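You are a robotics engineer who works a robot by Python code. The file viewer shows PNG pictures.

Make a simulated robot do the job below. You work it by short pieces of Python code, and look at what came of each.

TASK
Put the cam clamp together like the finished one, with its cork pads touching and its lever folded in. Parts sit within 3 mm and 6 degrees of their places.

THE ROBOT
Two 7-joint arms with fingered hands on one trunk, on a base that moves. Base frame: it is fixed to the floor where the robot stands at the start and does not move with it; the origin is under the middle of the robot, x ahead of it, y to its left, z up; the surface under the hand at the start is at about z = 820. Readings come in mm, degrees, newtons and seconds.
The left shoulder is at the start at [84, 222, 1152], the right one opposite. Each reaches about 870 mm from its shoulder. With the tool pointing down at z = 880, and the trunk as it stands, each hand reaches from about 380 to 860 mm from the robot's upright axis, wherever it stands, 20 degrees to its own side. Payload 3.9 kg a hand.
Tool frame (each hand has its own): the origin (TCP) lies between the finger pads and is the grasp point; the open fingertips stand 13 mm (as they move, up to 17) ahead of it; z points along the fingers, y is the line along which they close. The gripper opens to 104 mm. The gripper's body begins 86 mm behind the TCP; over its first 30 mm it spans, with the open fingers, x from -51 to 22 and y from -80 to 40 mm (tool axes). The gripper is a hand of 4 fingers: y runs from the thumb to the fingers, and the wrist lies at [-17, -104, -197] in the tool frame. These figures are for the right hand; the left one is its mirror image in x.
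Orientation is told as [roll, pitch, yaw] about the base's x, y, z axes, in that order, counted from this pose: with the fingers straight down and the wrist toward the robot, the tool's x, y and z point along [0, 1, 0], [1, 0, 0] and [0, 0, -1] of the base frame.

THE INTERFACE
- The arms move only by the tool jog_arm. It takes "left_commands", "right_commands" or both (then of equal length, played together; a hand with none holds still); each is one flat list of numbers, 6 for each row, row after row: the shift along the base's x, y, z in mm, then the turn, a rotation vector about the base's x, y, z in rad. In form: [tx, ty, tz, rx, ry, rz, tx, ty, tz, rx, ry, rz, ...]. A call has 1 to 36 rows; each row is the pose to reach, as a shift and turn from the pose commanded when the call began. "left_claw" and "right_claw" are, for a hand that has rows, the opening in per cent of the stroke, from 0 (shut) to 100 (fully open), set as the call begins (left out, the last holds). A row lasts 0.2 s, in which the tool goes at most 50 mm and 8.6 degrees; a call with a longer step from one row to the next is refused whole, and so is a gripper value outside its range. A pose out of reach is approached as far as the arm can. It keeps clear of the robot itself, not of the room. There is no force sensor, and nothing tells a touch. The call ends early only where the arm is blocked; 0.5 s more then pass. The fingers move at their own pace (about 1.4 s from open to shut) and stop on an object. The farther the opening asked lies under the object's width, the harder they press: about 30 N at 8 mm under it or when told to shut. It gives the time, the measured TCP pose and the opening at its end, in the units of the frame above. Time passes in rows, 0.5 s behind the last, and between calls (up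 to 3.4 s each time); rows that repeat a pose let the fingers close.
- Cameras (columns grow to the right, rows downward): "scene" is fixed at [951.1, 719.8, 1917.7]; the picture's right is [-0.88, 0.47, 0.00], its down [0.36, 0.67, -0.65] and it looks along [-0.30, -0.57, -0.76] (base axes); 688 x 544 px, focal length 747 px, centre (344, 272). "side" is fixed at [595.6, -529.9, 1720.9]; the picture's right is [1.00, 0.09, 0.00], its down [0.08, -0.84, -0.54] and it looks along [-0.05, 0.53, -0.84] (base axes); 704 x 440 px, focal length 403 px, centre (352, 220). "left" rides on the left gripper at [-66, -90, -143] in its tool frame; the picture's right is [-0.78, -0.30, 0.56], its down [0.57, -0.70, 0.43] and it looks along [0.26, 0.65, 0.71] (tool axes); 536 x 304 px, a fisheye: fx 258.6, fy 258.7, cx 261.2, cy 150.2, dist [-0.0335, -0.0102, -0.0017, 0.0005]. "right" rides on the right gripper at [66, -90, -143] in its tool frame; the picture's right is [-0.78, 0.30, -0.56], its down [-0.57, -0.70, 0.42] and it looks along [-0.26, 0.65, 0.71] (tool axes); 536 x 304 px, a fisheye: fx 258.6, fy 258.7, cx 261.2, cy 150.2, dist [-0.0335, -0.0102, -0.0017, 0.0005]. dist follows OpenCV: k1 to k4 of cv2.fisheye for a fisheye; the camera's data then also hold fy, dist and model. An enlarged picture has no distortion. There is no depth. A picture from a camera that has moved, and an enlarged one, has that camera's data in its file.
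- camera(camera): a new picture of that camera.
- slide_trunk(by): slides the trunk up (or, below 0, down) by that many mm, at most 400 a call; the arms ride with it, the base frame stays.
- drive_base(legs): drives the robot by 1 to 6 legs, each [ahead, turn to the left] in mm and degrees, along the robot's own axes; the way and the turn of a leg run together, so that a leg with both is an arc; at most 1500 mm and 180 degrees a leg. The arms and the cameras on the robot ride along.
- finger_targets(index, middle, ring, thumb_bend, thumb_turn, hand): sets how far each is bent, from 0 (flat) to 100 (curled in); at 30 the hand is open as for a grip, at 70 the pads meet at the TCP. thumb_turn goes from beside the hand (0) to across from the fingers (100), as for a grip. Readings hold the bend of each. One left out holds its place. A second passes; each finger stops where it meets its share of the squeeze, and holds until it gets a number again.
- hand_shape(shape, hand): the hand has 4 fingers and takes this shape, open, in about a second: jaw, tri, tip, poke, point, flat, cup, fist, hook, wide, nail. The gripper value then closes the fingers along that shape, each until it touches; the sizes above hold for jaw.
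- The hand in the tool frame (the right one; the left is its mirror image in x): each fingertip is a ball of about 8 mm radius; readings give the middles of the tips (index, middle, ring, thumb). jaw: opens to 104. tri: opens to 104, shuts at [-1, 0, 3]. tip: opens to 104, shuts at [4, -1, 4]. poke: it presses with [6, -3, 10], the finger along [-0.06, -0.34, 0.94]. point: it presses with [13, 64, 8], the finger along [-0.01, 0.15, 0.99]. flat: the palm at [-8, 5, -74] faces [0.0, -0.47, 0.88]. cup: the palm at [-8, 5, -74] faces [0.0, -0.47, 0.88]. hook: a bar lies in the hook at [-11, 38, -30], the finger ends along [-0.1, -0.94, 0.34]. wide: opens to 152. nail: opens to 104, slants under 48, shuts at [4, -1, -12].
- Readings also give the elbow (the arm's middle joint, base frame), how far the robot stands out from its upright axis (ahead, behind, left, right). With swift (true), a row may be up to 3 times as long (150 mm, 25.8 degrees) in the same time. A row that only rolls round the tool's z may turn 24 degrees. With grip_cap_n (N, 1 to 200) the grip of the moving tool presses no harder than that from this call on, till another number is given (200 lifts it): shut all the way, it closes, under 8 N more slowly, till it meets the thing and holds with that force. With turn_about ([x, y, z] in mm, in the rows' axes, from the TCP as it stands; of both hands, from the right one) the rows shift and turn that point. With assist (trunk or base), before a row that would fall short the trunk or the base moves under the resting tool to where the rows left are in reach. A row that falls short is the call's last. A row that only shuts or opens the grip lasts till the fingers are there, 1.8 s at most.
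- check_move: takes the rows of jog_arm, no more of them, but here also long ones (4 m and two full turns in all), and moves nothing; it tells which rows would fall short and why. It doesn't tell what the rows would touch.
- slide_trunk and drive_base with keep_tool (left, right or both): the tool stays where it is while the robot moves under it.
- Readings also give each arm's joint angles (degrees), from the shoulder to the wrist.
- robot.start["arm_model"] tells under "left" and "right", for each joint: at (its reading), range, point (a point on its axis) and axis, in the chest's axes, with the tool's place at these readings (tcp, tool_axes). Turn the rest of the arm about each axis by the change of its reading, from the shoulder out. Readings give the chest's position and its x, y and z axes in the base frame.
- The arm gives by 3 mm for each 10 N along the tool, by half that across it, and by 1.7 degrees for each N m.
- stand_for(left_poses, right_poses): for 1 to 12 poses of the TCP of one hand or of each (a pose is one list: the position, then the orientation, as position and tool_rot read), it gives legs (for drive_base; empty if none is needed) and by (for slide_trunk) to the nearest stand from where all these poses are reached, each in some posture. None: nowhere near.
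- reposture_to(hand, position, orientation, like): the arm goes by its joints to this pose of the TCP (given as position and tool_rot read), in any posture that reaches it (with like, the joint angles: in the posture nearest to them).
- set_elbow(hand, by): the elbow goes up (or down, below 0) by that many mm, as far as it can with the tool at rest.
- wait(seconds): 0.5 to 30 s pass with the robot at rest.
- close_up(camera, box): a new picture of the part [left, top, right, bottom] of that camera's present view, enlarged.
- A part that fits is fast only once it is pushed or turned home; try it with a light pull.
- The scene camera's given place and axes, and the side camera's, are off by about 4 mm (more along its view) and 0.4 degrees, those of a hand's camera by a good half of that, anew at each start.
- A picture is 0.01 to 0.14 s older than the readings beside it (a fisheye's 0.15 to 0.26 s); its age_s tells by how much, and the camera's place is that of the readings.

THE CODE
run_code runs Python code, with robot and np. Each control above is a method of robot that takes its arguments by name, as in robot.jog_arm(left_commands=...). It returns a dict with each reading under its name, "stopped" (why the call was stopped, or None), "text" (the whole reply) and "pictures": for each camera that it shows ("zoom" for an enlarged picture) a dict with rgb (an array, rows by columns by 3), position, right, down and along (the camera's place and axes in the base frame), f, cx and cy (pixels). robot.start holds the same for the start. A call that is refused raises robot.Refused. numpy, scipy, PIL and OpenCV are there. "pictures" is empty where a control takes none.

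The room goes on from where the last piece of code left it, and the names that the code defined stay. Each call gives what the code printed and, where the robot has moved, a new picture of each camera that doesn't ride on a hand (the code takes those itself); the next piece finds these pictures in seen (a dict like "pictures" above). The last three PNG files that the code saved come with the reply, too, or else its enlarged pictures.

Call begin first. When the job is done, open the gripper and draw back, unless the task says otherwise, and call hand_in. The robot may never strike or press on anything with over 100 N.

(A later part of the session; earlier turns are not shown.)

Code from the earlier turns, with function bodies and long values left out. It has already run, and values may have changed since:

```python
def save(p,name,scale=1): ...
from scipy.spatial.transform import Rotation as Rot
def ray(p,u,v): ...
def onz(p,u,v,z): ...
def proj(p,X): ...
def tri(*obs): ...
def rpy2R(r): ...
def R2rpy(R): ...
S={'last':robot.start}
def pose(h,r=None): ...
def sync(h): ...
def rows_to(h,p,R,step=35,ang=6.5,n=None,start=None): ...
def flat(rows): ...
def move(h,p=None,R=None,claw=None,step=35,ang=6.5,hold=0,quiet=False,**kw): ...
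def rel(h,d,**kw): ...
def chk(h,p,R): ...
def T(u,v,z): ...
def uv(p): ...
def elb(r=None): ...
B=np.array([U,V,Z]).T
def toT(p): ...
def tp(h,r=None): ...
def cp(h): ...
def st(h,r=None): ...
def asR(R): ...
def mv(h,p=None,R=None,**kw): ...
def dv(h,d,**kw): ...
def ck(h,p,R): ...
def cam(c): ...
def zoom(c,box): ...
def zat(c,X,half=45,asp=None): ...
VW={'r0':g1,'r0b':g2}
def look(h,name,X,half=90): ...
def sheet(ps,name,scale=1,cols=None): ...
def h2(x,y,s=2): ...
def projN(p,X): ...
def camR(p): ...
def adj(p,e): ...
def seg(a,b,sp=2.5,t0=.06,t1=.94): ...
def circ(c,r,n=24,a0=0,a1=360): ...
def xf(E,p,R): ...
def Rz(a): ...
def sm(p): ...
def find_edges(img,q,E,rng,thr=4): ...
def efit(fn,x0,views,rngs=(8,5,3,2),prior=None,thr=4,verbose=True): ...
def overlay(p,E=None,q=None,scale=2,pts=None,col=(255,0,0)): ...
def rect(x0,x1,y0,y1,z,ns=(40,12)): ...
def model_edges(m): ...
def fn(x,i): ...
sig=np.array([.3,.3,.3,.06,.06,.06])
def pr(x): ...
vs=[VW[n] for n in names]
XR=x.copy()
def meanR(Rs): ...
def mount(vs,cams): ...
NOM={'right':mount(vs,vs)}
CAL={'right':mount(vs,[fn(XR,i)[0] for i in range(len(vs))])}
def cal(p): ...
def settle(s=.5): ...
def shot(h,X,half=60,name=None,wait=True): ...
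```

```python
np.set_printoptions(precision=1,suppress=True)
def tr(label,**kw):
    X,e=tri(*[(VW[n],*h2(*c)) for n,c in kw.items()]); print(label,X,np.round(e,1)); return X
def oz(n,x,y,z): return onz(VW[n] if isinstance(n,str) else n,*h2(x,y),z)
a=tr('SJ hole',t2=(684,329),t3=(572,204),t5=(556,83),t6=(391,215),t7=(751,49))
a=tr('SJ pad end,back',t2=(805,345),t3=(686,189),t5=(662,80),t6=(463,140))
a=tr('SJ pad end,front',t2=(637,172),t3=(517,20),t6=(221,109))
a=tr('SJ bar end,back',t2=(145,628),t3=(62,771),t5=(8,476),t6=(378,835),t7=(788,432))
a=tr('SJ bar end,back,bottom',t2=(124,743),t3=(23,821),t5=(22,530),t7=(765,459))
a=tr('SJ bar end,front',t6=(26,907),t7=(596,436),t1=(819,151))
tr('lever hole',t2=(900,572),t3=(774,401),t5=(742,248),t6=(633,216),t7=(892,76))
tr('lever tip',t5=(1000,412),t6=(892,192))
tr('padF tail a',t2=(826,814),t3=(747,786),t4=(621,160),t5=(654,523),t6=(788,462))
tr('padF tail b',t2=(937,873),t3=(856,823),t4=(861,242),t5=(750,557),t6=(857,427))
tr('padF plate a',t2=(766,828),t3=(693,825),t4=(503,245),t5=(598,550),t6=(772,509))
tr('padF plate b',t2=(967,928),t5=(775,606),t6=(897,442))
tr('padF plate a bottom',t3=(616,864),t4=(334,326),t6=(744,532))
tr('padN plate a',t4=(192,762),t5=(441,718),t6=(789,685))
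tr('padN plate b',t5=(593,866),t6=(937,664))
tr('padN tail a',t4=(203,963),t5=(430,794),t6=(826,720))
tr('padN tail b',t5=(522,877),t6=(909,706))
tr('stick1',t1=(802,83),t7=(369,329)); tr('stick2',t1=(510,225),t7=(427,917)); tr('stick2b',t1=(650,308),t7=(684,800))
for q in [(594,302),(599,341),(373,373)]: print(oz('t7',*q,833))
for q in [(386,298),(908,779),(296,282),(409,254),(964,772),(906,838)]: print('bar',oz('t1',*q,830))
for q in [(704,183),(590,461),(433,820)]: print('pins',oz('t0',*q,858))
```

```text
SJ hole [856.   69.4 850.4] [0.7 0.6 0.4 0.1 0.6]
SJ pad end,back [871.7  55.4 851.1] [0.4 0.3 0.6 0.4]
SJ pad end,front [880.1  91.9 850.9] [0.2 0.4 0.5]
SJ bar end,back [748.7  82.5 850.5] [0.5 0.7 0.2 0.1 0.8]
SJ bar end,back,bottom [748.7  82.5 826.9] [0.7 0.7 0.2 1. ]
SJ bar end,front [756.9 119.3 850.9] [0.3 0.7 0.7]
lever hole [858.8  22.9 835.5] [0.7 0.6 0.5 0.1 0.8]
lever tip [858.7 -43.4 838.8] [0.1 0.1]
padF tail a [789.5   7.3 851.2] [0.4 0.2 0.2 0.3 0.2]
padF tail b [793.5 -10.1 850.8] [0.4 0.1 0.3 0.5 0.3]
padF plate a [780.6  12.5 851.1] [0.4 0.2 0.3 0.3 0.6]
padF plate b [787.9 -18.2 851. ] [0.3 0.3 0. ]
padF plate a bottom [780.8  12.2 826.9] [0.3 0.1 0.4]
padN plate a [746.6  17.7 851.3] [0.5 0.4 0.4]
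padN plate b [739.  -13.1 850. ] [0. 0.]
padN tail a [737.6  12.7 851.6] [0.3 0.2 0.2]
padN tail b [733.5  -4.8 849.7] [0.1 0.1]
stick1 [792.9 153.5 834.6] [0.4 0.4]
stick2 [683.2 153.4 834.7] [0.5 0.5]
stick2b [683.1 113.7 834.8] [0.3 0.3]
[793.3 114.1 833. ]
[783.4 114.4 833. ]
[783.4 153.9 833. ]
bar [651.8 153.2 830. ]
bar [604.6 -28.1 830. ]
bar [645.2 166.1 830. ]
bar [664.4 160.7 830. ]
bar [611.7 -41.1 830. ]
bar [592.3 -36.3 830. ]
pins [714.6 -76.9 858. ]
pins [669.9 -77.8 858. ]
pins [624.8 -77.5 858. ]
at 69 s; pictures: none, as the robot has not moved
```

```python
mv('right',[560,-60,1000],[0,0,0])
FJc=[515,495,845]
LV=[]
P=[([520,520,915],[0,0,0]),([520,530,915],[0,0,45]),([520,530,915],[0,0,-25]),([540,520,930],[0,25,0]),([520,510,915],[-25,0,0]),([520,520,915],[25,0,0]),([530,520,1010],[0,0,30]),([480,600,960],[0,0,0]),([570,540,1000],[0,20,0]),([510,520,915],[0,10,80]),([500,560,915],[0,0,-60]),([520,540,890],[0,0,0])]
for k,(p,R) in enumerate(P):
    c=ck('left',p,R)
    if not c.startswith('every'): print(k,c); continue
    r=mv('left',p,R,step=30)
    if r['stopped']: break
    LV.append(look('left','l%d'%k,FJc,80))
sheet(LV,'a.png',.75,4)
```

```text
right pos [559.6 -60.4 999.1] rot [-0.1 -0.3 -0.2] w 104.0 | cmd [ 560.  -60. 1000.] [0. 0. 0.] | J [  72  102  -70  115  -96   52 -145] elb [ 163. -258. 1244.] | stop None t 71.2
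left pos [521.1 517.5 915.4] rot [ 0.3 -0.1  0.1] w 103.8 | cmd [520. 520. 915.] [0. 0. 0.] | J [ -5  54  -4 140  34 -84  41] elb [135. 700. 979.] | stop None t 73.2
left pos [519.7 529.3 913.7] rot [ 0.3 -0.2 45.1] w 103.8 | cmd [520. 530. 915.] [ 0.  0. 45.] | J [   9   48  -19  136   13 -114   81] elb [197. 669. 952.] | stop None t 76.1
left pos [518.7 527.1 915.3] rot [  0.2  -0.1 -24.9] w 103.8 | cmd [520. 530. 915.] [  0.   0. -25.] | J [ -8  58   7 136  57 -75  12] elb [121. 712. 994.] | stop None t 79.8
left pos [539.5 518.5 929.4] rot [ 0.3 25.1  0.2] w 103.8 | cmd [540. 520. 930.] [-0. 25. -0.] | J [  22   62  -14  122   64 -102   44] elb [ 241.  703. 1033.] | stop None t 82.5
left pos [518.5 509.9 914. ] rot [-25.    0.    0.1] w 103.8 | cmd [520. 510. 915.] [-25.   0.   0.] | J [-13  48  11 137  57 -71  37] elb [ 96. 686. 957.] | stop None t 85.1
left pos [519.4 518.3 913.7] rot [25.2 -0.1  0.2] w 103.8 | cmd [520. 520. 915.] [25.  0. -0.] | J [ 12  66 -30 140  18 -97  49] elb [ 200.  716. 1028.] | stop None t 88.1
left pos [ 528.7  518.5 1010.8] rot [-0.   0.1 30.2] w 103.8 | cmd [ 530.  520. 1010.] [ 0.  0. 30.] | J [  19   57   -9  140   36 -115   73] elb [ 233.  693. 1010.] | stop None t 90.7
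left pos [481.1 598.8 959.8] rot [-0.1 -0.2  0.2] w 103.8 | cmd [480. 600. 960.] [ 0.  0. -0.] | J [-12  45  21 144  46 -93  24] elb [ 98. 679. 950.] | stop None t 93.2
left pos [ 569.8  539.6 1001.1] rot [ 0.2 20.3  0. ] w 103.8 | cmd [ 570.  540. 1000.] [-0. 20. -0.] | J [  30   68  -12  118   70 -102   41] elb [ 257.  708. 1074.] | stop None t 95.4
left pos [511.  518.5 913. ] rot [-0.1 10.  80.2] w 103.8 | cmd [510. 520. 915.] [ 0. 10. 80.] | J [  41   81  -47  135   66 -109  142] elb [ 255.  724. 1131.] | stop None t 99.4
left pos [500.2 558.6 913.8] rot [  0.1  -0.1 -60.3] w 103.8 | cmd [500. 560. 915.] [  0.   0. -60.] | J [ 23 114 -35 124 134 -39 -51] elb [ 151.  732. 1259.] | stop None t 105.1
left pos [519.  538.9 889.8] rot [-0.1 -0.1  0. ] w 103.8 | cmd [520. 540. 890.] [-0.  0.  0.] | J [ 11 111 -39 140  38 -39  80] elb [ 155.  739. 1238.] | stop None t 108.5
at 109 s; pictures: scene, side, a.png
```

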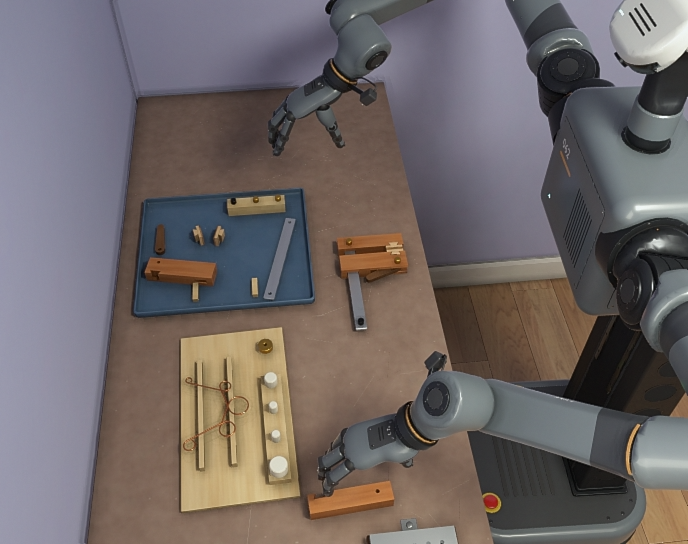

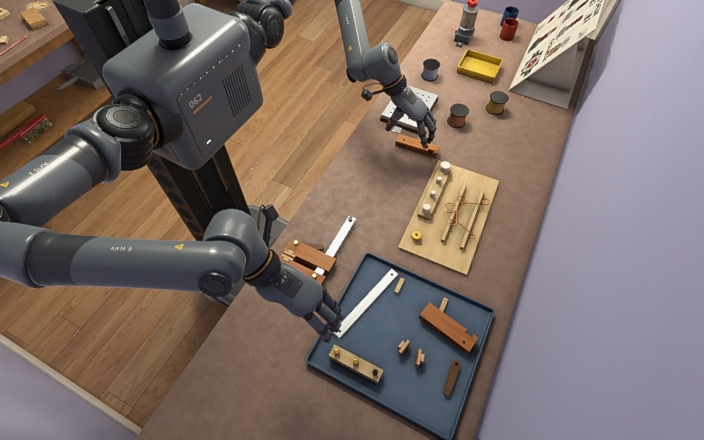

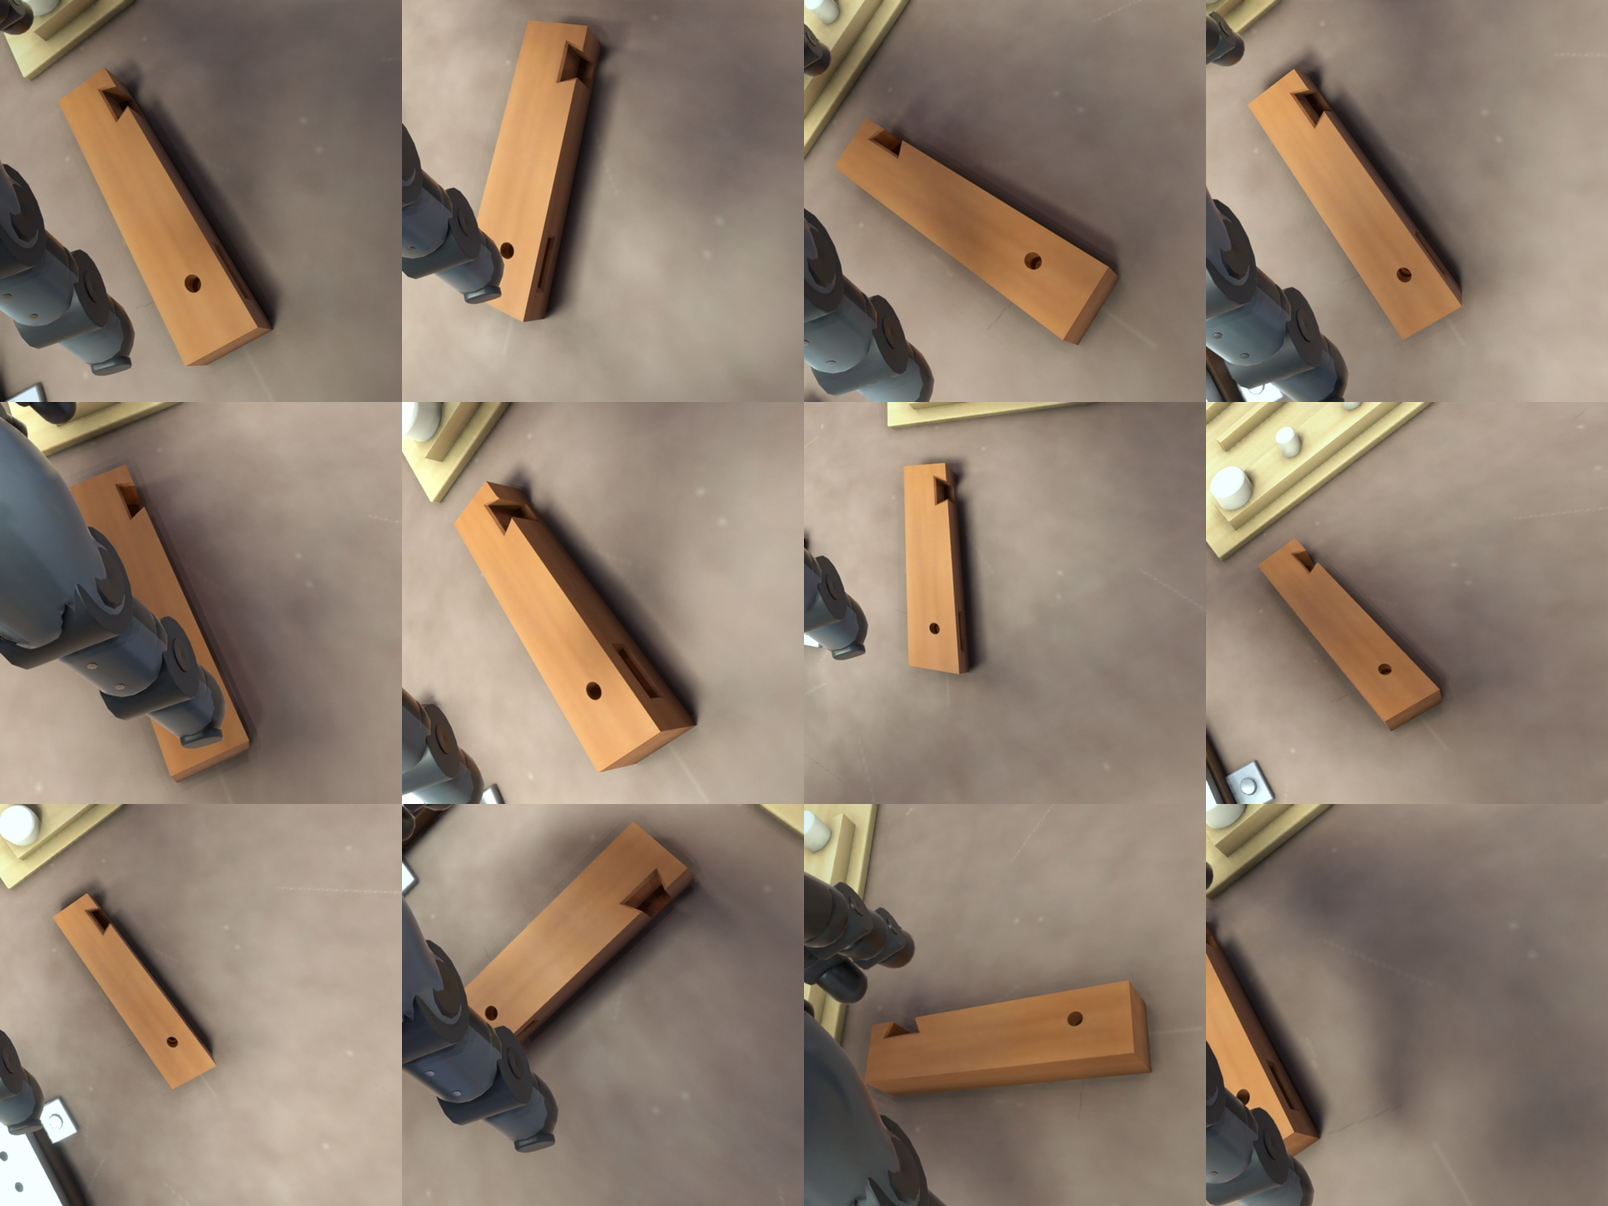

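```python
dv('left',[0,0,70],step=15)
a=np.asarray(robot.start['pictures']['scene']['rgb']); b=np.asarray(cam('scene')['rgb'])
sheet([a[320:544,160:500],b[320:544,160:500]],'a.png',2.3)
a=np.asarray(robot.start['pictures']['side']['rgb']); b=np.asarray(cam('side')['rgb'])
sheet([a[40:280,340:540],b[40:280,340:540]],'b.png',3.5)
# fixed jaw model: origin bar-end/front(pad side) top corner; x along jaw toward the pad end; y toward the back
def fj_edges(m,L=127.2,w=30.1):
    u,v,z,yaw,hx,hy,hr=m
    E=np.r_[rect(0,L,0,w,0),circ([hx,hy,0],hr,20)]
    return xf(E,np.array([u,v,z]),Rz(yaw))
for i,g in enumerate(LV[:11]):
    pass
cl={0:(192,283),1:(507-402,250),2:(1033-804,261),3:(1404-1206,274),5:(594-402,691-402),6:(934-804,628-402),7:(1385-1206,669-402),8:(172,1042-804),9:(491-402,1013-804),10:(1075-804,1018-804)}
for i,c in cl.items(): print(i,onz(LV[i],c[0]/.75,c[1]/.75,845.3))
print(onz(LV[8],214/.75,(1065-804)/.75,845.3),onz(LV[8],173/.75,(1088-804)/.75,845.3),onz(LV[8],87/.75,(893-804)/.75,845.3))
```

```text
left pos [520.3 536.6 958.7] rot [-0.1  0.  -0.2] w 103.8 | cmd [520. 540. 960.] [-0.  0.  0.] | J [ 13 127 -30 144  57 -33  76] elb [ 138.  700. 1315.] | stop None t 110.9
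0 [477.3 507.4 845.3]
1 [477.2 510.  845.3]
2 [479.3 507.6 845.3]
3 [477.8 508.  845.3]
5 [478.7 509.9 845.3]
6 [478.7 509.7 845.3]
7 [476.9 509.5 845.3]
8 [478.6 508.4 845.3]
9 [475.8 509.3 845.3]
10 [477.4 507.2 845.3]
[458.  495.6 845.3] [456.6 523.5 845.3] [582.9 499.  845.3]
at 111 s; pictures: scene, side, a.png, b.png
```

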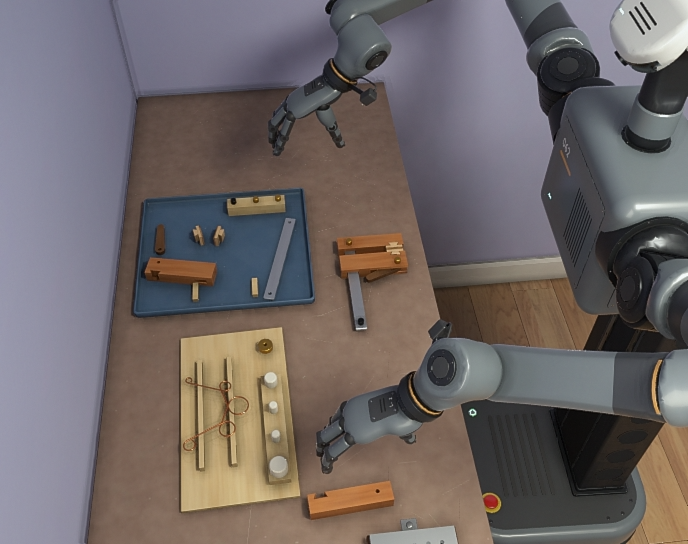

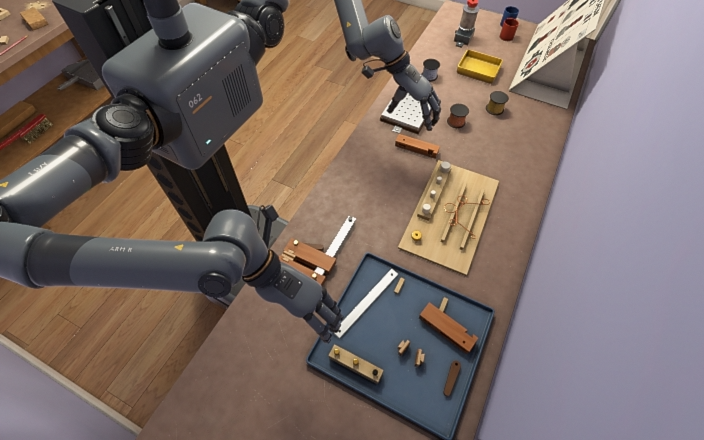

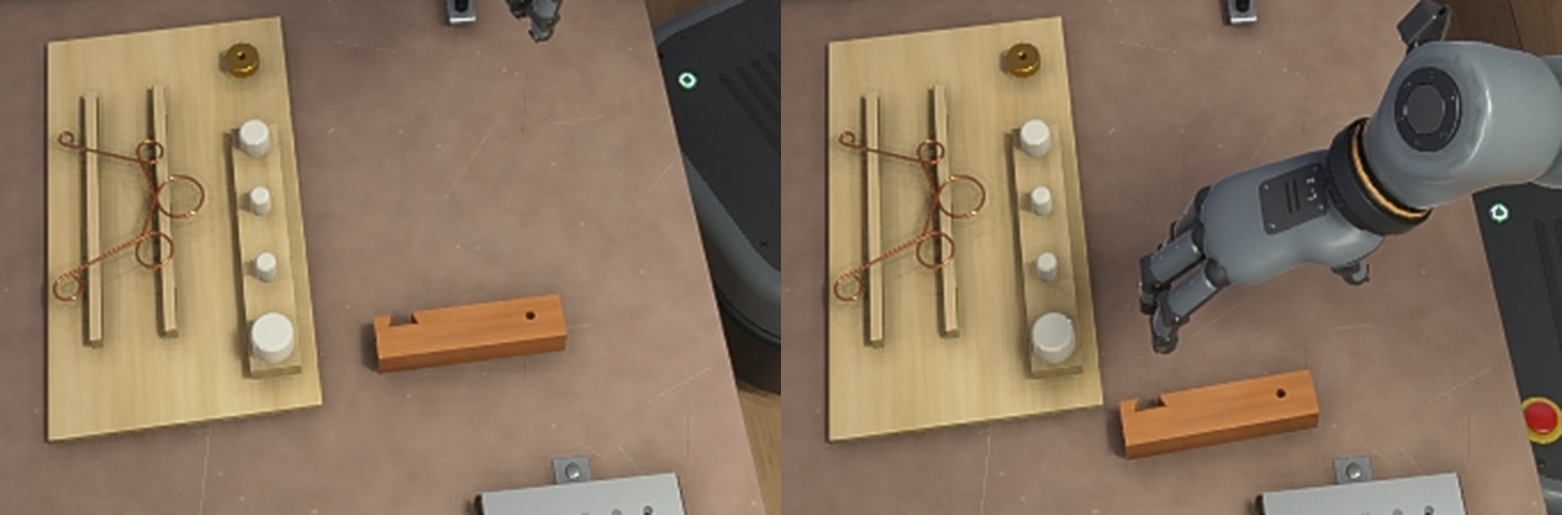

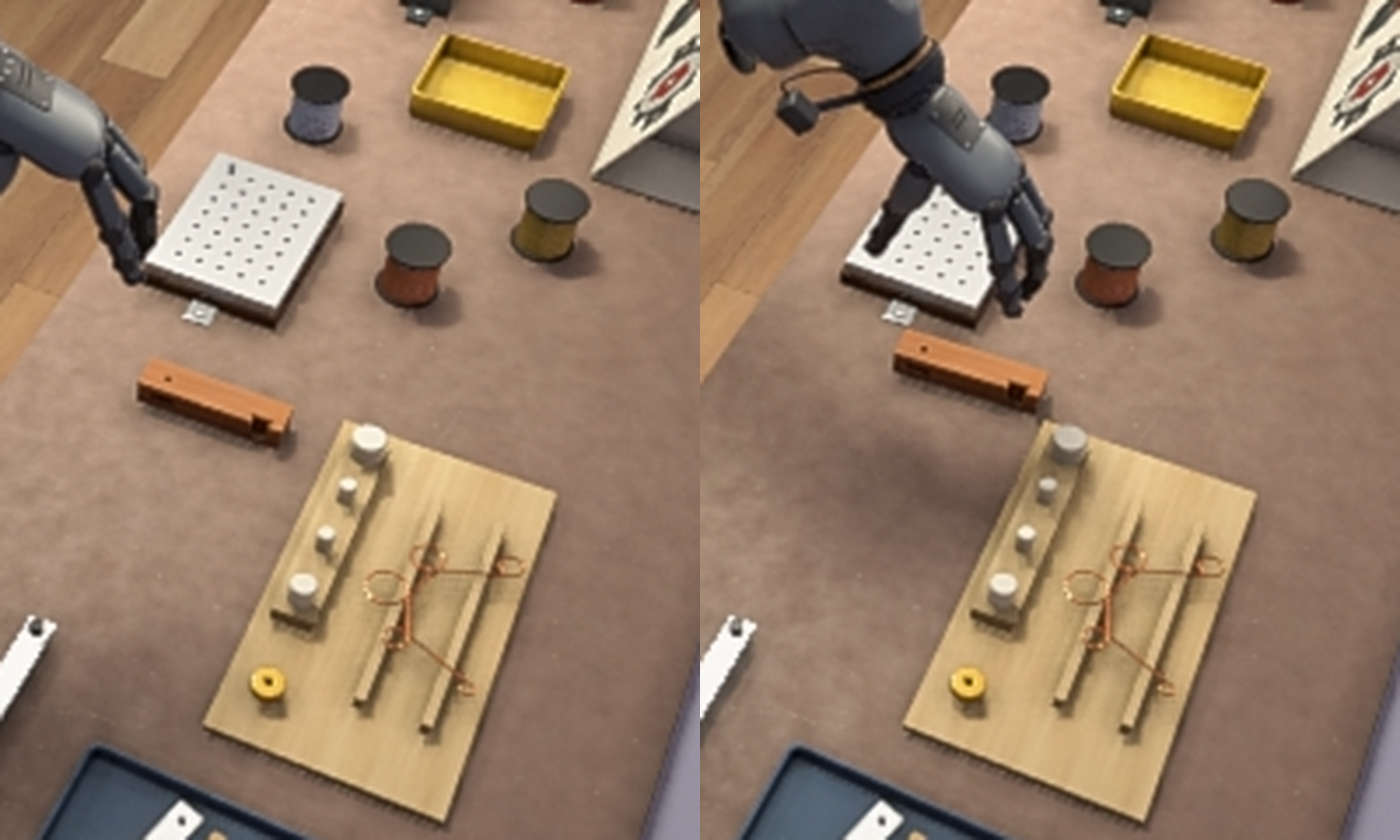

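```python
np.set_printoptions(precision=2,suppress=True)
vl=LV[:11]
def fnl(x,i): return adj(adj(vl[i],x[9:15]),x[15+6*i:21+6*i]),fj_edges(x[:7],x[7],x[8])
def prl(x): return np.r_[x[9:12]/2.5,x[12:15]/.25,(x[15:].reshape(-1,6)/sig).ravel(),(x[7]-127.3)/.3]*.7
x0=np.r_[457,495,845.3,1.5,22,13,3.2,127.2,30.1,np.zeros(6+6*len(vl))]
x=efit(fnl,x0,vl,rngs=(14,10,6,3,2),prior=prl)
print(x[:9],x[9:15]); print(x[15:].reshape(-1,6))
XL=x.copy()
NOM['left']=mount(vl,vl); CAL['left']=mount(vl,[fnl(XL,i)[0] for i in range(len(vl))]); print(NOM['left'][0],CAL['left'][0])
sheet([overlay(vl[i],fnl(x,i)[1],fnl(x,i)[0],1) for i in range(len(vl))],'a.png',.75,4)
```

```text
view 0 n 122 / 124 med px 0.07; view 1 n 116 / 124 med px 0.09; view 2 n 124 / 124 med px 0.05; view 3 n 124 / 124 med px 0.05; view 4 n 87 / 124 med px 0.06; view 5 n 123 / 124 med px 0.05; view 6 n 124 / 124 med px 0.12; view 7 n 124 / 124 med px 0.24; view 8 n 124 / 124 med px 0.08; view 9 n 104 / 124 med px 0.10; view 10 n 120 / 124 med px 0.06;
[453.92 493.93 844.69   1.94  22.09  13.1    3.09 127.27  30.18] [ 0.76 -0.65 -3.36 -0.21  0.12  0.16]
[[-0.71  0.21  0.88 -0.02 -0.11  0.04]
 [-0.01 -0.05 -0.61 -0.01  0.01 -0.01]
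 [ 0.43  0.55 -0.63 -0.1   0.07  0.  ]
 [-0.12 -0.01  0.48  0.02 -0.03  0.03]
 [ 0.41 -0.51  0.14  0.09  0.07 -0.03]
 [ 0.74  0.17 -0.04 -0.05  0.11 -0.04]
 [-0.24  0.18 -0.39 -0.05 -0.01  0.06]
 [-0.09 -0.34  0.07  0.09 -0.04 -0.02]
 [-0.15  0.15  0.16 -0.02 -0.04  0.02]
 [-0.2  -0.19 -0.43  0.01 -0.03 -0.01]
 [-0.05 -0.16  0.32  0.02  0.01 -0.04]]
[ -65.83  -90.66 -144.32] [ -67.69  -92.61 -146.57]
at 111 s; pictures: a.png
```

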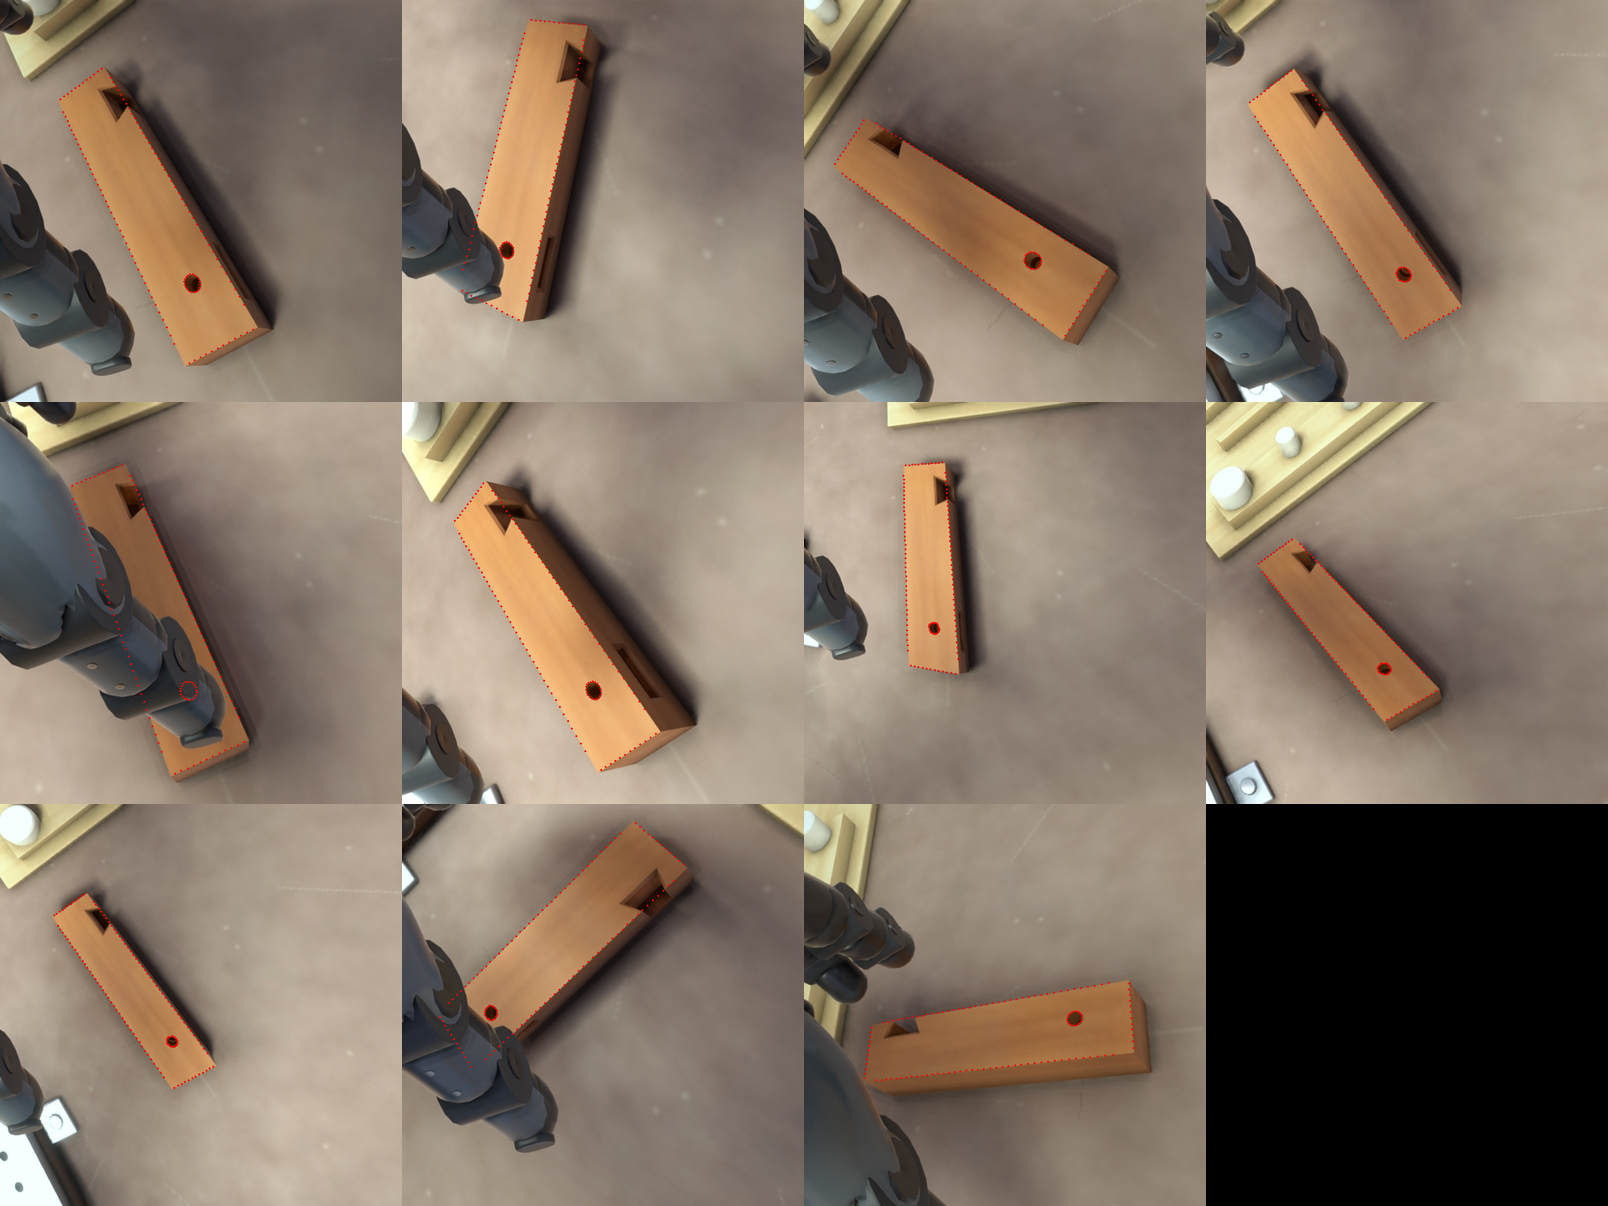

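```python
AM=robot.start['arm_model']
def chestT(r=None):
    r=r or S['last']; return B.T@np.array(r['chest position']),B.T@np.array(r['chest axes']).T
print(S['last']['chest axes'])
def fk(h,q,ch=None):
    m=AM[h]; R=np.eye(3); t=np.zeros(3); pts=[];axs=[]
    for i in range(7):
        a=np.array(m['axis'][i]); a=a/np.linalg.norm(a); p=np.array(m['point'][i])
        pts.append(R@p+t); axs.append(R@a)
        Ri=Rot.from_rotvec(a*np.radians(q[i]-m['at'][i])).as_matrix()
        t=R@(p-Ri@p)+t; R=R@Ri
    cp_,cR=ch or chestT()
    return cR@(R@np.array(m['tcp'])+t)+cp_,cR@R@np.array(m['tool_axes']).T,np.array(pts)@cR.T+cp_,np.array(axs)@cR.T
for h in('left','right'):
    q=S['last'][h+'_joint angles']
    for tr_ in(0,1):
        c=chestT(); c=(c[0],B.T@(np.array(S['last']['chest axes']) if tr_ else np.array(S['last']['chest axes']).T))
        p,R,pts,ax=fk(h,q,c); print(h,tr_,p,R2rpy(R),tp(h)[0],pts[3])
```

```text
[[0.9098, -0.4151, -0.0002], [0.4151, 0.9098, 0.0003], [0.0001, -0.0004, 1.0]]
left 0 [520.17 536.93 959.05] [-0.05 -0.05 -0.18] [520.31 536.57 958.7 ] [ 139.03  700.84 1316.46]
left 1 [133.29 797.79 958.97] [-0.09 -0.07 48.87] [520.31 536.57 958.7 ] [-240.57  617.43 1316.16]
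right 0 [559.18 -61.13 999.3 ] [-0.11 -0.3  -0.1 ] [558.76 -62.12 999.4 ] [ 164.86 -255.45 1240.94]
right 1 [610.52 435.29 999.65] [-0.15 -0.32 48.95] [558.76 -62.12 999.4 ] [ 498.68   10.17 1241.33]
at 111 s; pictures: none, as the robot has not moved
```

```python
def jac(h,q,ch):
    p,R,pts,ax=fk(h,q,ch)
    J=np.r_[np.cross(ax,p-pts).T,ax.T*200]
    return p,R,pts,J
def ik(h,p,R,q0,ch=None,ez=None,it=60):
    ch=ch or chestT(); q=np.array(q0,float); R=asR(R); rg=np.array(AM[h]['range'])
    for k in range(it):
        pp,RR,pts,J=jac(h,q,ch)
        e=np.r_[np.array(p)-pp,Rot.from_matrix(R@RR.T).as_rotvec()*200]
        if ez is not None:
            _,_,_,ax=fk(h,q,ch); Je=np.zeros(7); Je[:3]=np.cross(ax[:3],pts[3]-pts[:3])[:,2]
            J=np.r_[J,Je[None]*.5]; e=np.r_[e,(ez-pts[3][2])*.5]
        if np.linalg.norm(e)<.05: break
        d=np.degrees(J.T@np.linalg.solve(J@J.T+25*np.eye(len(e)),e)); d*=min(1,12/(np.abs(d).max()+1e-9))
        q=np.clip(q+d,rg[:,0],rg[:,1])
    pp,RR,pts,J=jac(h,q,ch)
    return q,np.linalg.norm(np.r_[np.array(p)-pp,Rot.from_matrix(R@RR.T).as_rotvec()*200]),pts
def sim(h,p,R,ch=None,q0=None,start=None,n=12):
    q=np.array(q0 if q0 is not None else S['last'][h+'_joint angles'],float); p0,Ra=start or cp(h); R=asR(R)
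    rv=Rot.from_matrix(R@Ra.T).as_rotvec(); Q=[q]; em=0
    for t in np.linspace(0,1,n+1)[1:]:
        q,e,pts=ik(h,p0+(np.array(p)-p0)*t,Rot.from_rotvec(rv*t).as_matrix()@Ra,q,ch); Q.append(q); em=max(em,e)
    Q=np.array(Q); return Q,em,pts
np.set_printoptions(precision=1,suppress=True,linewidth=160)
c0=chestT()
for dz in(0,120,200):
    ch=(c0[0]+[0,0,dz],c0[1]); print('dz',dz)
    for h,q0,ps in(('left',[20,60,-20,130,40,-80,50],[([520,460,835],[0,0,-90]),([520,460,835],[0,0,-45]),([500,460,855],[0,0,0]),([500,350,855],[0,0,-45])]),
                ('right',[50,80,-50,130,-120,70,-115],[([480,340,835],[0,0,0]),([480,340,835],[0,0,45]),([670,-80,858],[0,0,0]),([810,88,840],[0,0,-12]),([810,88,840],[0,0,78])]),
                ('right',[20,60,20,130,-40,-80,-50],[]),):
        for p,R in ps:
            for de in(-170,-90):
                q,e,pts=ik(h,p,R,q0,ch,ez=ch[0][2]+de,it=150); print(' ',h,p,R,de,np.round(q).astype(int),'err %.1f'%e,'elb',np.round(pts[3]))
```

```text
dz 0
  left [520, 460, 835] [0, 0, -90] -170 [ 12  52 -11 115  88 -85 -54] err 0.0 elb [208. 683. 979.]
  left [520, 460, 835] [0, 0, -90] -90 [ 19  70 -26 115 101 -69 -55] err 0.0 elb [ 222.  722. 1059.]
  left [520, 460, 835] [0, 0, -45] -170 [ -3  55 -11 130  58 -65  -5] err 0.0 elb [145. 698. 979.]
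  left [520, 460, 835] [0, 0, -45] -90 [  2  74 -21 131  63 -50   3] err 0.0 elb [ 163.  736. 1059.]
  left [500, 460, 855] [0, 0, 0] -170 [ -5  57 -22 141  19 -78  54] err 0.0 elb [136. 699. 979.]
  left [500, 460, 855] [0, 0, 0] -90 [  2  75 -31 142  24 -69  68] err 0.0 elb [ 162.  737. 1059.]
  left [500, 350, 855] [0, 0, -45] -170 [ 11  55 -31 137  44 -68  17] err 0.0 elb [202. 685. 979.]
  left [500, 350, 855] [0, 0, -45] -90 [ 23  71 -45 138  46 -54  28] err 0.0 elb [ 230.  719. 1059.]
  right [480, 340, 835] [0, 0, 0] -170 [  49   17  -58  106 -163   99 -108] err 0.0 elb [345. -18. 979.]
  right [480, 340, 835] [0, 0, 0] -90 [  67   23  -71  104 -147   92  -93] err 0.0 elb [ 390.  -20. 1059.]
  right [480, 340, 835] [0, 0, 45] -170 [  45   28  -53  106 -141   70 -156] err 0.0 elb [328. -74. 979.]
  right [480, 340, 835] [0, 0, 45] -90 [  62   35  -68  106 -132   60 -142] err 0.0 elb [ 372.  -85. 1059.]
  right [670, -80, 858] [0, 0, 0] -170 [  25   45   -6   86 -137   70 -172] err 2.5 elb [ 240. -178.  979.]
  right [670, -80, 858] [0, 0, 0] -90 [  35   63  -30   85 -121   58 -161] err 0.0 elb [ 246. -223. 1059.]
  right [810, 88, 840] [0, 0, -12] -170 [  51    0   19   60 -164   71 -172] err 157.7 elb [353.  36. 986.]
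  right [810, 88, 840] [0, 0, -12] -90 [  63   24  -34   43 -150   61 -147] err 0.0 elb [ 386.  -39. 1059.]
  right [810, 88, 840] [0, 0, 78] -170 [  81   51  147   10 -164  115 -172] err 809.5 elb [ 340. -171. 1161.]
  right [810, 88, 840] [0, 0, 78] -90 [  80   26 -147   18   90  115 -172] err 557.7 elb [ 400.  -37. 1105.]
dz 120
  left [520, 460, 835] [0, 0, -90] -170 [ 13  54 -27 103  86 -69 -65] err 0.0 elb [ 211.  682. 1099.]
  left [520, 460, 835] [0, 0, -90] -90 [ 29  69 -52 104 103 -52 -66] err 0.0 elb [ 251.  709. 1179.]
  left [520, 460, 835] [0, 0, -45] -170 [ -1  57 -28 117  51 -46  -7] err 0.0 elb [ 148.  697. 1099.]
  left [520, 460, 835] [0, 0, -45] -90 [ 15  74 -53 118  49 -29  11] err 0.0 elb [ 197.  730. 1179.]
  left [500, 460, 855] [0, 0, 0] -170 [ -4  58 -39 126   5 -60  64] err 0.0 elb [ 132.  699. 1099.]
  left [500, 460, 855] [0, 0, 0] -90 [ 15  75 -62 127   5 -54  86] err 0.0 elb [ 194.  730. 1179.]
  left [500, 350, 855] [0, 0, -45] -170 [ 11  56 -49 123  32 -48  20] err 0.0 elb [ 198.  687. 1099.]
  left [500, 350, 855] [0, 0, -45] -90 [ 33  69 -75 123  25 -35  43] err 0.0 elb [ 257.  707. 1179.]
  right [480, 340, 835] [0, 0, 0] -170 [  51   17  -74   94 -164   83  -96] err 1.7 elb [ 346.  -15. 1099.]
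  right [480, 340, 835] [0, 0, 0] -90 [  70   17  -91   91 -149   76  -80] err 0.0 elb [ 393.   12. 1179.]
  right [480, 340, 835] [0, 0, 45] -170 [  46   28  -69   94 -145   52 -149] err 0.0 elb [ 329.  -72. 1099.]
  right [480, 340, 835] [0, 0, 45] -90 [  66   29  -88   94 -140   43 -130] err 0.0 elb [ 382.  -55. 1179.]
  right [670, -80, 858] [0, 0, 0] -170 [  25   47  -22   74 -134   50 -170] err 0.0 elb [ 235. -181. 1099.]
  right [670, -80, 858] [0, 0, 0] -90 [  41   62  -55   74 -119   38 -155] err 0.0 elb [ 267. -211. 1179.]
  right [810, 88, 840] [0, 0, -12] -170 [  51    0   26   41 -164   51 -172] err 173.7 elb [ 353.   35. 1106.]
  right [810, 88, 840] [0, 0, -12] -90 [  71    6  -70    2 -107   32 -160] err 57.8 elb [ 389.   67. 1179.]
  right [810, 88, 840] [0, 0, 78] -170 [  79   54  147   12 -164  115 -172] err 903.9 elb [ 326. -185. 1276.]
  right [810, 88, 840] [0, 0, 78] -90 [  73   26 -147   21   84  107 -172] err 588.3 elb [ 389.  -46. 1190.]
dz 200
  left [520, 460, 835] [0, 0, -90] -170 [ 19  53 -42  90  91 -58 -73] err 0.0 elb [ 235.  671. 1179.]
  left [520, 460, 835] [0, 0, -90] -90 [ 42  64 -76  90 115 -40 -79] err 0.0 elb [ 295.  683. 1259.]
  left [520, 460, 835] [0, 0, -45] -170 [  6  57 -45 105  49 -31  -4] err 0.0 elb [ 175.  693. 1179.]
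  left [520, 460, 835] [0, 0, -45] -90 [ 33  70 -85 102  21 -10  42] err 0.0 elb [ 250.  710. 1259.]
  left [500, 460, 855] [0, 0, 0] -170 [  3  59 -54 112  -4 -49  77] err 0.0 elb [ 158.  696. 1179.]
  left [500, 460, 855] [0, 0, 0] -90 [ 33  71 -90 112  -7 -47 106] err 0.0 elb [ 247.  712. 1259.]
  left [500, 350, 855] [0, 0, -45] -170 [ 18  55 -64 110  23 -34  29] err 0.0 elb [ 221.  678. 1179.]
  left [500, 350, 855] [0, 0, -45] -90 [ 46  63 -99 107   1 -22  72] err 0.0 elb [ 301.  679. 1259.]
  right [480, 340, 835] [0, 0, 0] -170 [  53   12  -85   80 -164   72  -88] err 1.4 elb [ 348.   11. 1179.]
  right [480, 340, 835] [0, 0, 0] -90 [  74    6 -106   77 -145   64  -69] err 0.0 elb [ 390.   65. 1259.]
  right [480, 340, 835] [0, 0, 45] -170 [  49   24  -80   82 -148   39 -142] err 0.0 elb [ 338.  -47. 1179.]
  right [480, 340, 835] [0, 0, 45] -90 [  71   19 -103   81 -147   32 -114] err 0.0 elb [ 392.   -3. 1259.]
  right [670, -80, 858] [0, 0, 0] -170 [  29   45  -36   61 -129   36 -170] err 0.0 elb [ 253. -168. 1179.]
  right [670, -80, 858] [0, 0, 0] -90 [  51   55  -80   60 -111   22 -152] err 0.0 elb [ 304. -182. 1259.]
  right [810, 88, 840] [0, 0, -12] -170 [  55    1   54   24 -164   35 -172] err 258.6 elb [ 363.   21. 1200.]
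  right [810, 88, 840] [0, 0, -12] -90 [  77   16 -147   18   74   41 -172] err 453.2 elb [ 398.    5. 1273.]
  right [810, 88, 840] [0, 0, 78] -170 [  64   24 -142   19   80   83 -172] err 593.8 elb [ 369.  -49. 1226.]
  right [810, 88, 840] [0, 0, 78] -90 [  69   25 -147   22   85   94 -172] err 610.5 elb [ 379.  -47. 1246.]
at 111 s; pictures: none, as the robot has not moved
```

```python
mv('right',[600,-20,1100],[0,0,0],step=20)
q=np.array(S['last']['right_joint angles']); q2=q.copy(); q2[4]+=180; q2[5]*=-1; q2[6]+=180
p,R=cp('right'); qq,e,pts=ik('right',p,R,q2,ez=1100,it=200); print(qq,e,pts[3])
r=robot.reposture_to(hand='right',position=list(B@p),orientation=list(R2rpy(B@R)),like=[float(a) for a in qq]); S['last']=r; print(r['text']); sync('right'); st('right')
```

```text
right pos [ 599.5  -18.3 1098. ] rot [-0.1 -0.3 -0.2] w 104.0 | cmd [ 600.  -20. 1100.] [-0.  0. -0.] | J [  85   91  -66  103  -92   68 -146] elb [ 222. -239. 1248.] | stop None t 112.5
[ 44.9  65.  -17.2 121.5  61.9 -95.9  46.2] 6.091046233852697e-05 [ 269.2 -221.9 1100. ]
clock: 118.1
left_position: [684.5, 301.0, 958.1]
left_tool_rot: [-0.1, -0.2, -22.3]
left_grip_width: 103.8
left_shape: jaw
left_bend: [30.0, 30.0, 30.0, 30.0, 98.0]
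left_fingertips: [[-11.6, 58.5, 3.2], [11.3, 60.4, 4.0], [35.2, 60.1, -0.9], [0.4, -60.0, 1.0]]
left_joint angles: [13.3, 127.4, -29.8, 143.8, 57.3, -32.6, 76.7]
left_elbow: [396.1, 595.9, 1313.6]
right_position: [547.1, -246.0, 1100.7]
right_tool_rot: [0.0, -0.1, -22.4]
right_grip_width: 104.0
right_shape: jaw
right_bend: [30.0, 30.0, 30.0, 30.0, 98.0]
right_fingertips: [[11.3, 59.0, 3.4], [-10.6, 60.1, 3.7], [-35.1, 59.9, -0.2], [-0.2, -59.9, 1.3]]
right_joint angles: [47.6, 71.3, -21.9, 121.9, 66.1, -90.8, 48.6]
right_elbow: [147.8, -311.9, 1125.5]
trunk travel left (down, up): [-601.0, 339.0]
robot x, y, heading: [128.6, 210.4, -24.4]
stands out: [648.0, 240.0, 541.0, 545.0]
chest position: [130.1, 209.9, 1148.8]
chest axes: [[0.9098, -0.4151, -0.0001], [0.4151, 0.9098, 0.0], [0.0001, -0.0001, 1.0]]
right pos [ 599.5  -20.  1100.7] rot [-0.  -0.1 -0.1] w 104.0 | cmd [ 599.5  -20.  1100.7] [-0.  -0.1 -0.1] | J [ 48  71 -22 122  66 -91  49] elb [ 255. -232. 1126.] | stop None t 118.1
at 118 s; pictures: scene, side
```

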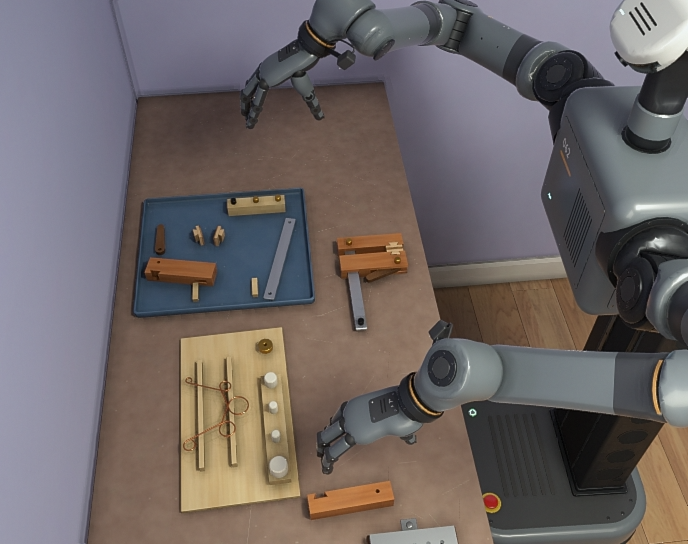

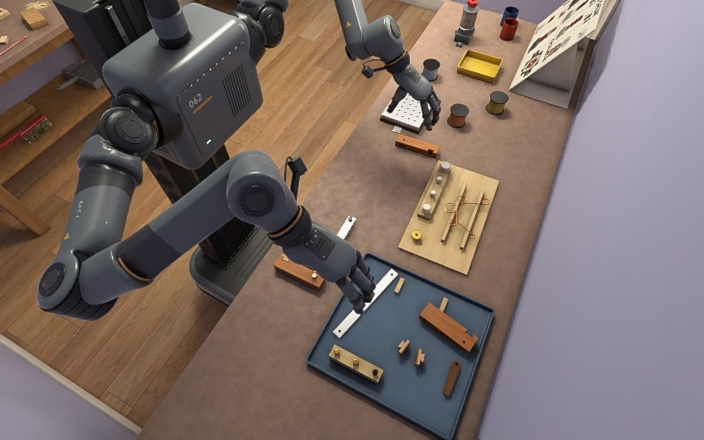

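```python
mv('left',[580,520,1060],[0,0,0],step=15)
r=robot.set_elbow(hand='left',by=-220); S['last']=r; st('left')
def shape(h,s):
    r=robot.hand_shape(shape=s,hand=h); S['last']=r; return r
def grip(h,c,n=1,**kw):
    r=robot.jog_arm(**{h+'_commands':[0.]*6*n,h+'_claw':c},**kw); S['last']=r; return r
def tips(h): return np.array(S['last'][h+'_fingertips'])
def fs(h):
    r=S['last']; print(h,r[h+'_shape'],'w',r[h+'_grip_width'],'bend',r[h+'_bend'],'tips',r[h+'_fingertips'])
ims=[]
for s in('jaw','tri','tip','nail'):
    shape('right',s)
    for c in(40,25,12,0):
        grip('right',c); print(c,end=' '); fs('right')
        if c in(25,12): 
            p,R=tp('right'); ims.append(zat('right',p,50))
sheet(ims,'a.png',.75,4)
```

```text
left pos [ 579.5  520.4 1060.3] rot [ 0.   0.1 -0.2] w 103.8 | cmd [ 580.  520. 1060.] [ 0.  0. -0.] | J [ -6 127  11 129  90 -45  57] elb [ 161.  692. 1322.] | stop None t 120.1
left pos [ 579.9  520.7 1060.3] rot [-0.  -0.1 -0.1] w 103.8 | cmd [ 580.  520. 1060.] [ 0.  0. -0.] | J [-47 116  55 126  81 -57  56] elb [ 175.  721. 1268.] | stop None t 121.7
40 right jaw w 41.4 bend [54.0, 54.0, 54.0, 54.0, 100.0] tips [[8.9, 28.8, 3.5], [-11.4, 27.8, 4.4], [-32.6, 29.2, 1.1], [0.7, -29.8, 3.7]]
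25 right jaw w 24.3 bend [62.0, 61.0, 60.0, 61.0, 100.0] tips [[8.5, 18.6, 4.5], [-10.2, 20.0, 3.6], [-30.7, 21.3, -0.3], [-0.1, -18.2, 2.6]]
12 right jaw w 11.8 bend [68.0, 66.0, 65.0, 66.0, 100.0] tips [[7.2, 12.0, 3.0], [-11.4, 12.8, 4.3], [-30.9, 13.2, 0.9], [1.0, -9.1, 0.9]]
0 right jaw w 0.0 bend [71.0, 71.0, 71.0, 71.0, 100.0] tips [[7.4, 4.8, 4.2], [-10.7, 4.2, 2.9], [-30.6, 4.2, 1.0], [-0.4, -2.3, 1.3]]
40 right tri w 38.6 bend [56.0, 56.0, 95.0, 55.0, 100.0] tips [[9.0, 26.2, 3.3], [-10.7, 27.5, 2.5], [-29.6, -7.2, -54.5], [-0.1, -27.0, 3.1]]
25 right tri w 23.9 bend [59.0, 60.0, 95.0, 61.0, 100.0] tips [[8.7, 20.3, 4.3], [-10.6, 21.2, 3.3], [-29.6, -7.2, -54.5], [0.1, -21.5, 3.3]]
12 right tri w 12.8 bend [67.0, 66.0, 95.0, 65.0, 100.0] tips [[8.2, 14.0, 2.5], [-10.2, 12.8, 3.9], [-29.5, -7.8, -54.4], [0.4, -12.6, 3.0]]
0 right tri w 0.2 bend [70.0, 72.0, 97.0, 70.0, 100.0] tips [[6.8, 4.7, 3.4], [-10.8, 2.6, 2.3], [-30.2, -7.1, -56.0], [-0.2, -3.0, 1.9]]
40 right tip w 37.9 bend [55.0, 93.0, 95.0, 55.0, 100.0] tips [[9.4, 26.1, 3.4], [-10.7, -2.9, -44.7], [-29.9, -6.8, -54.1], [-0.3, -29.9, 3.4]]
25 right tip w 24.8 bend [62.0, 93.0, 95.0, 60.0, 100.0] tips [[8.2, 17.8, 3.9], [-10.7, -3.1, -46.0], [-29.9, -6.8, -54.1], [0.0, -20.2, 2.7]]
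12 right tip w 13.0 bend [68.0, 93.0, 95.0, 65.0, 100.0] tips [[8.6, 12.0, 4.3], [-10.7, -3.1, -46.0], [-29.9, -6.8, -54.1], [1.3, -13.1, 2.1]]
0 right tip w 0.0 bend [71.0, 94.0, 96.0, 71.0, 100.0] tips [[7.0, 1.0, 3.1], [-11.2, -1.9, -47.7], [-30.7, -7.0, -56.1], [-1.5, -5.5, 2.0]]
40 right nail w 40.3 bend [66.0, 93.0, 95.0, 43.0, 100.0] tips [[9.6, 25.4, -12.1], [-11.1, -4.2, -45.6], [-30.3, -6.9, -53.7], [-0.1, -28.3, -12.2]]
25 right nail w 25.2 bend [72.0, 93.0, 95.0, 50.0, 100.0] tips [[9.0, 18.4, -12.1], [-11.4, -3.0, -46.0], [-30.3, -6.9, -53.7], [1.8, -21.0, -12.7]]
12 right nail w 11.8 bend [74.0, 93.0, 95.0, 50.0, 100.0] tips [[8.1, 10.7, -11.8], [-11.0, -3.6, -46.0], [-30.3, -6.9, -53.7], [1.4, -14.7, -13.1]]
0 right nail w 0.0 bend [77.0, 94.0, 96.0, 56.0, 100.0] tips [[7.1, 3.5, -12.5], [-11.3, -3.2, -46.5], [-30.2, -6.9, -56.2], [0.3, -6.4, -13.7]]
at 146 s; pictures: scene, side, a.png
```

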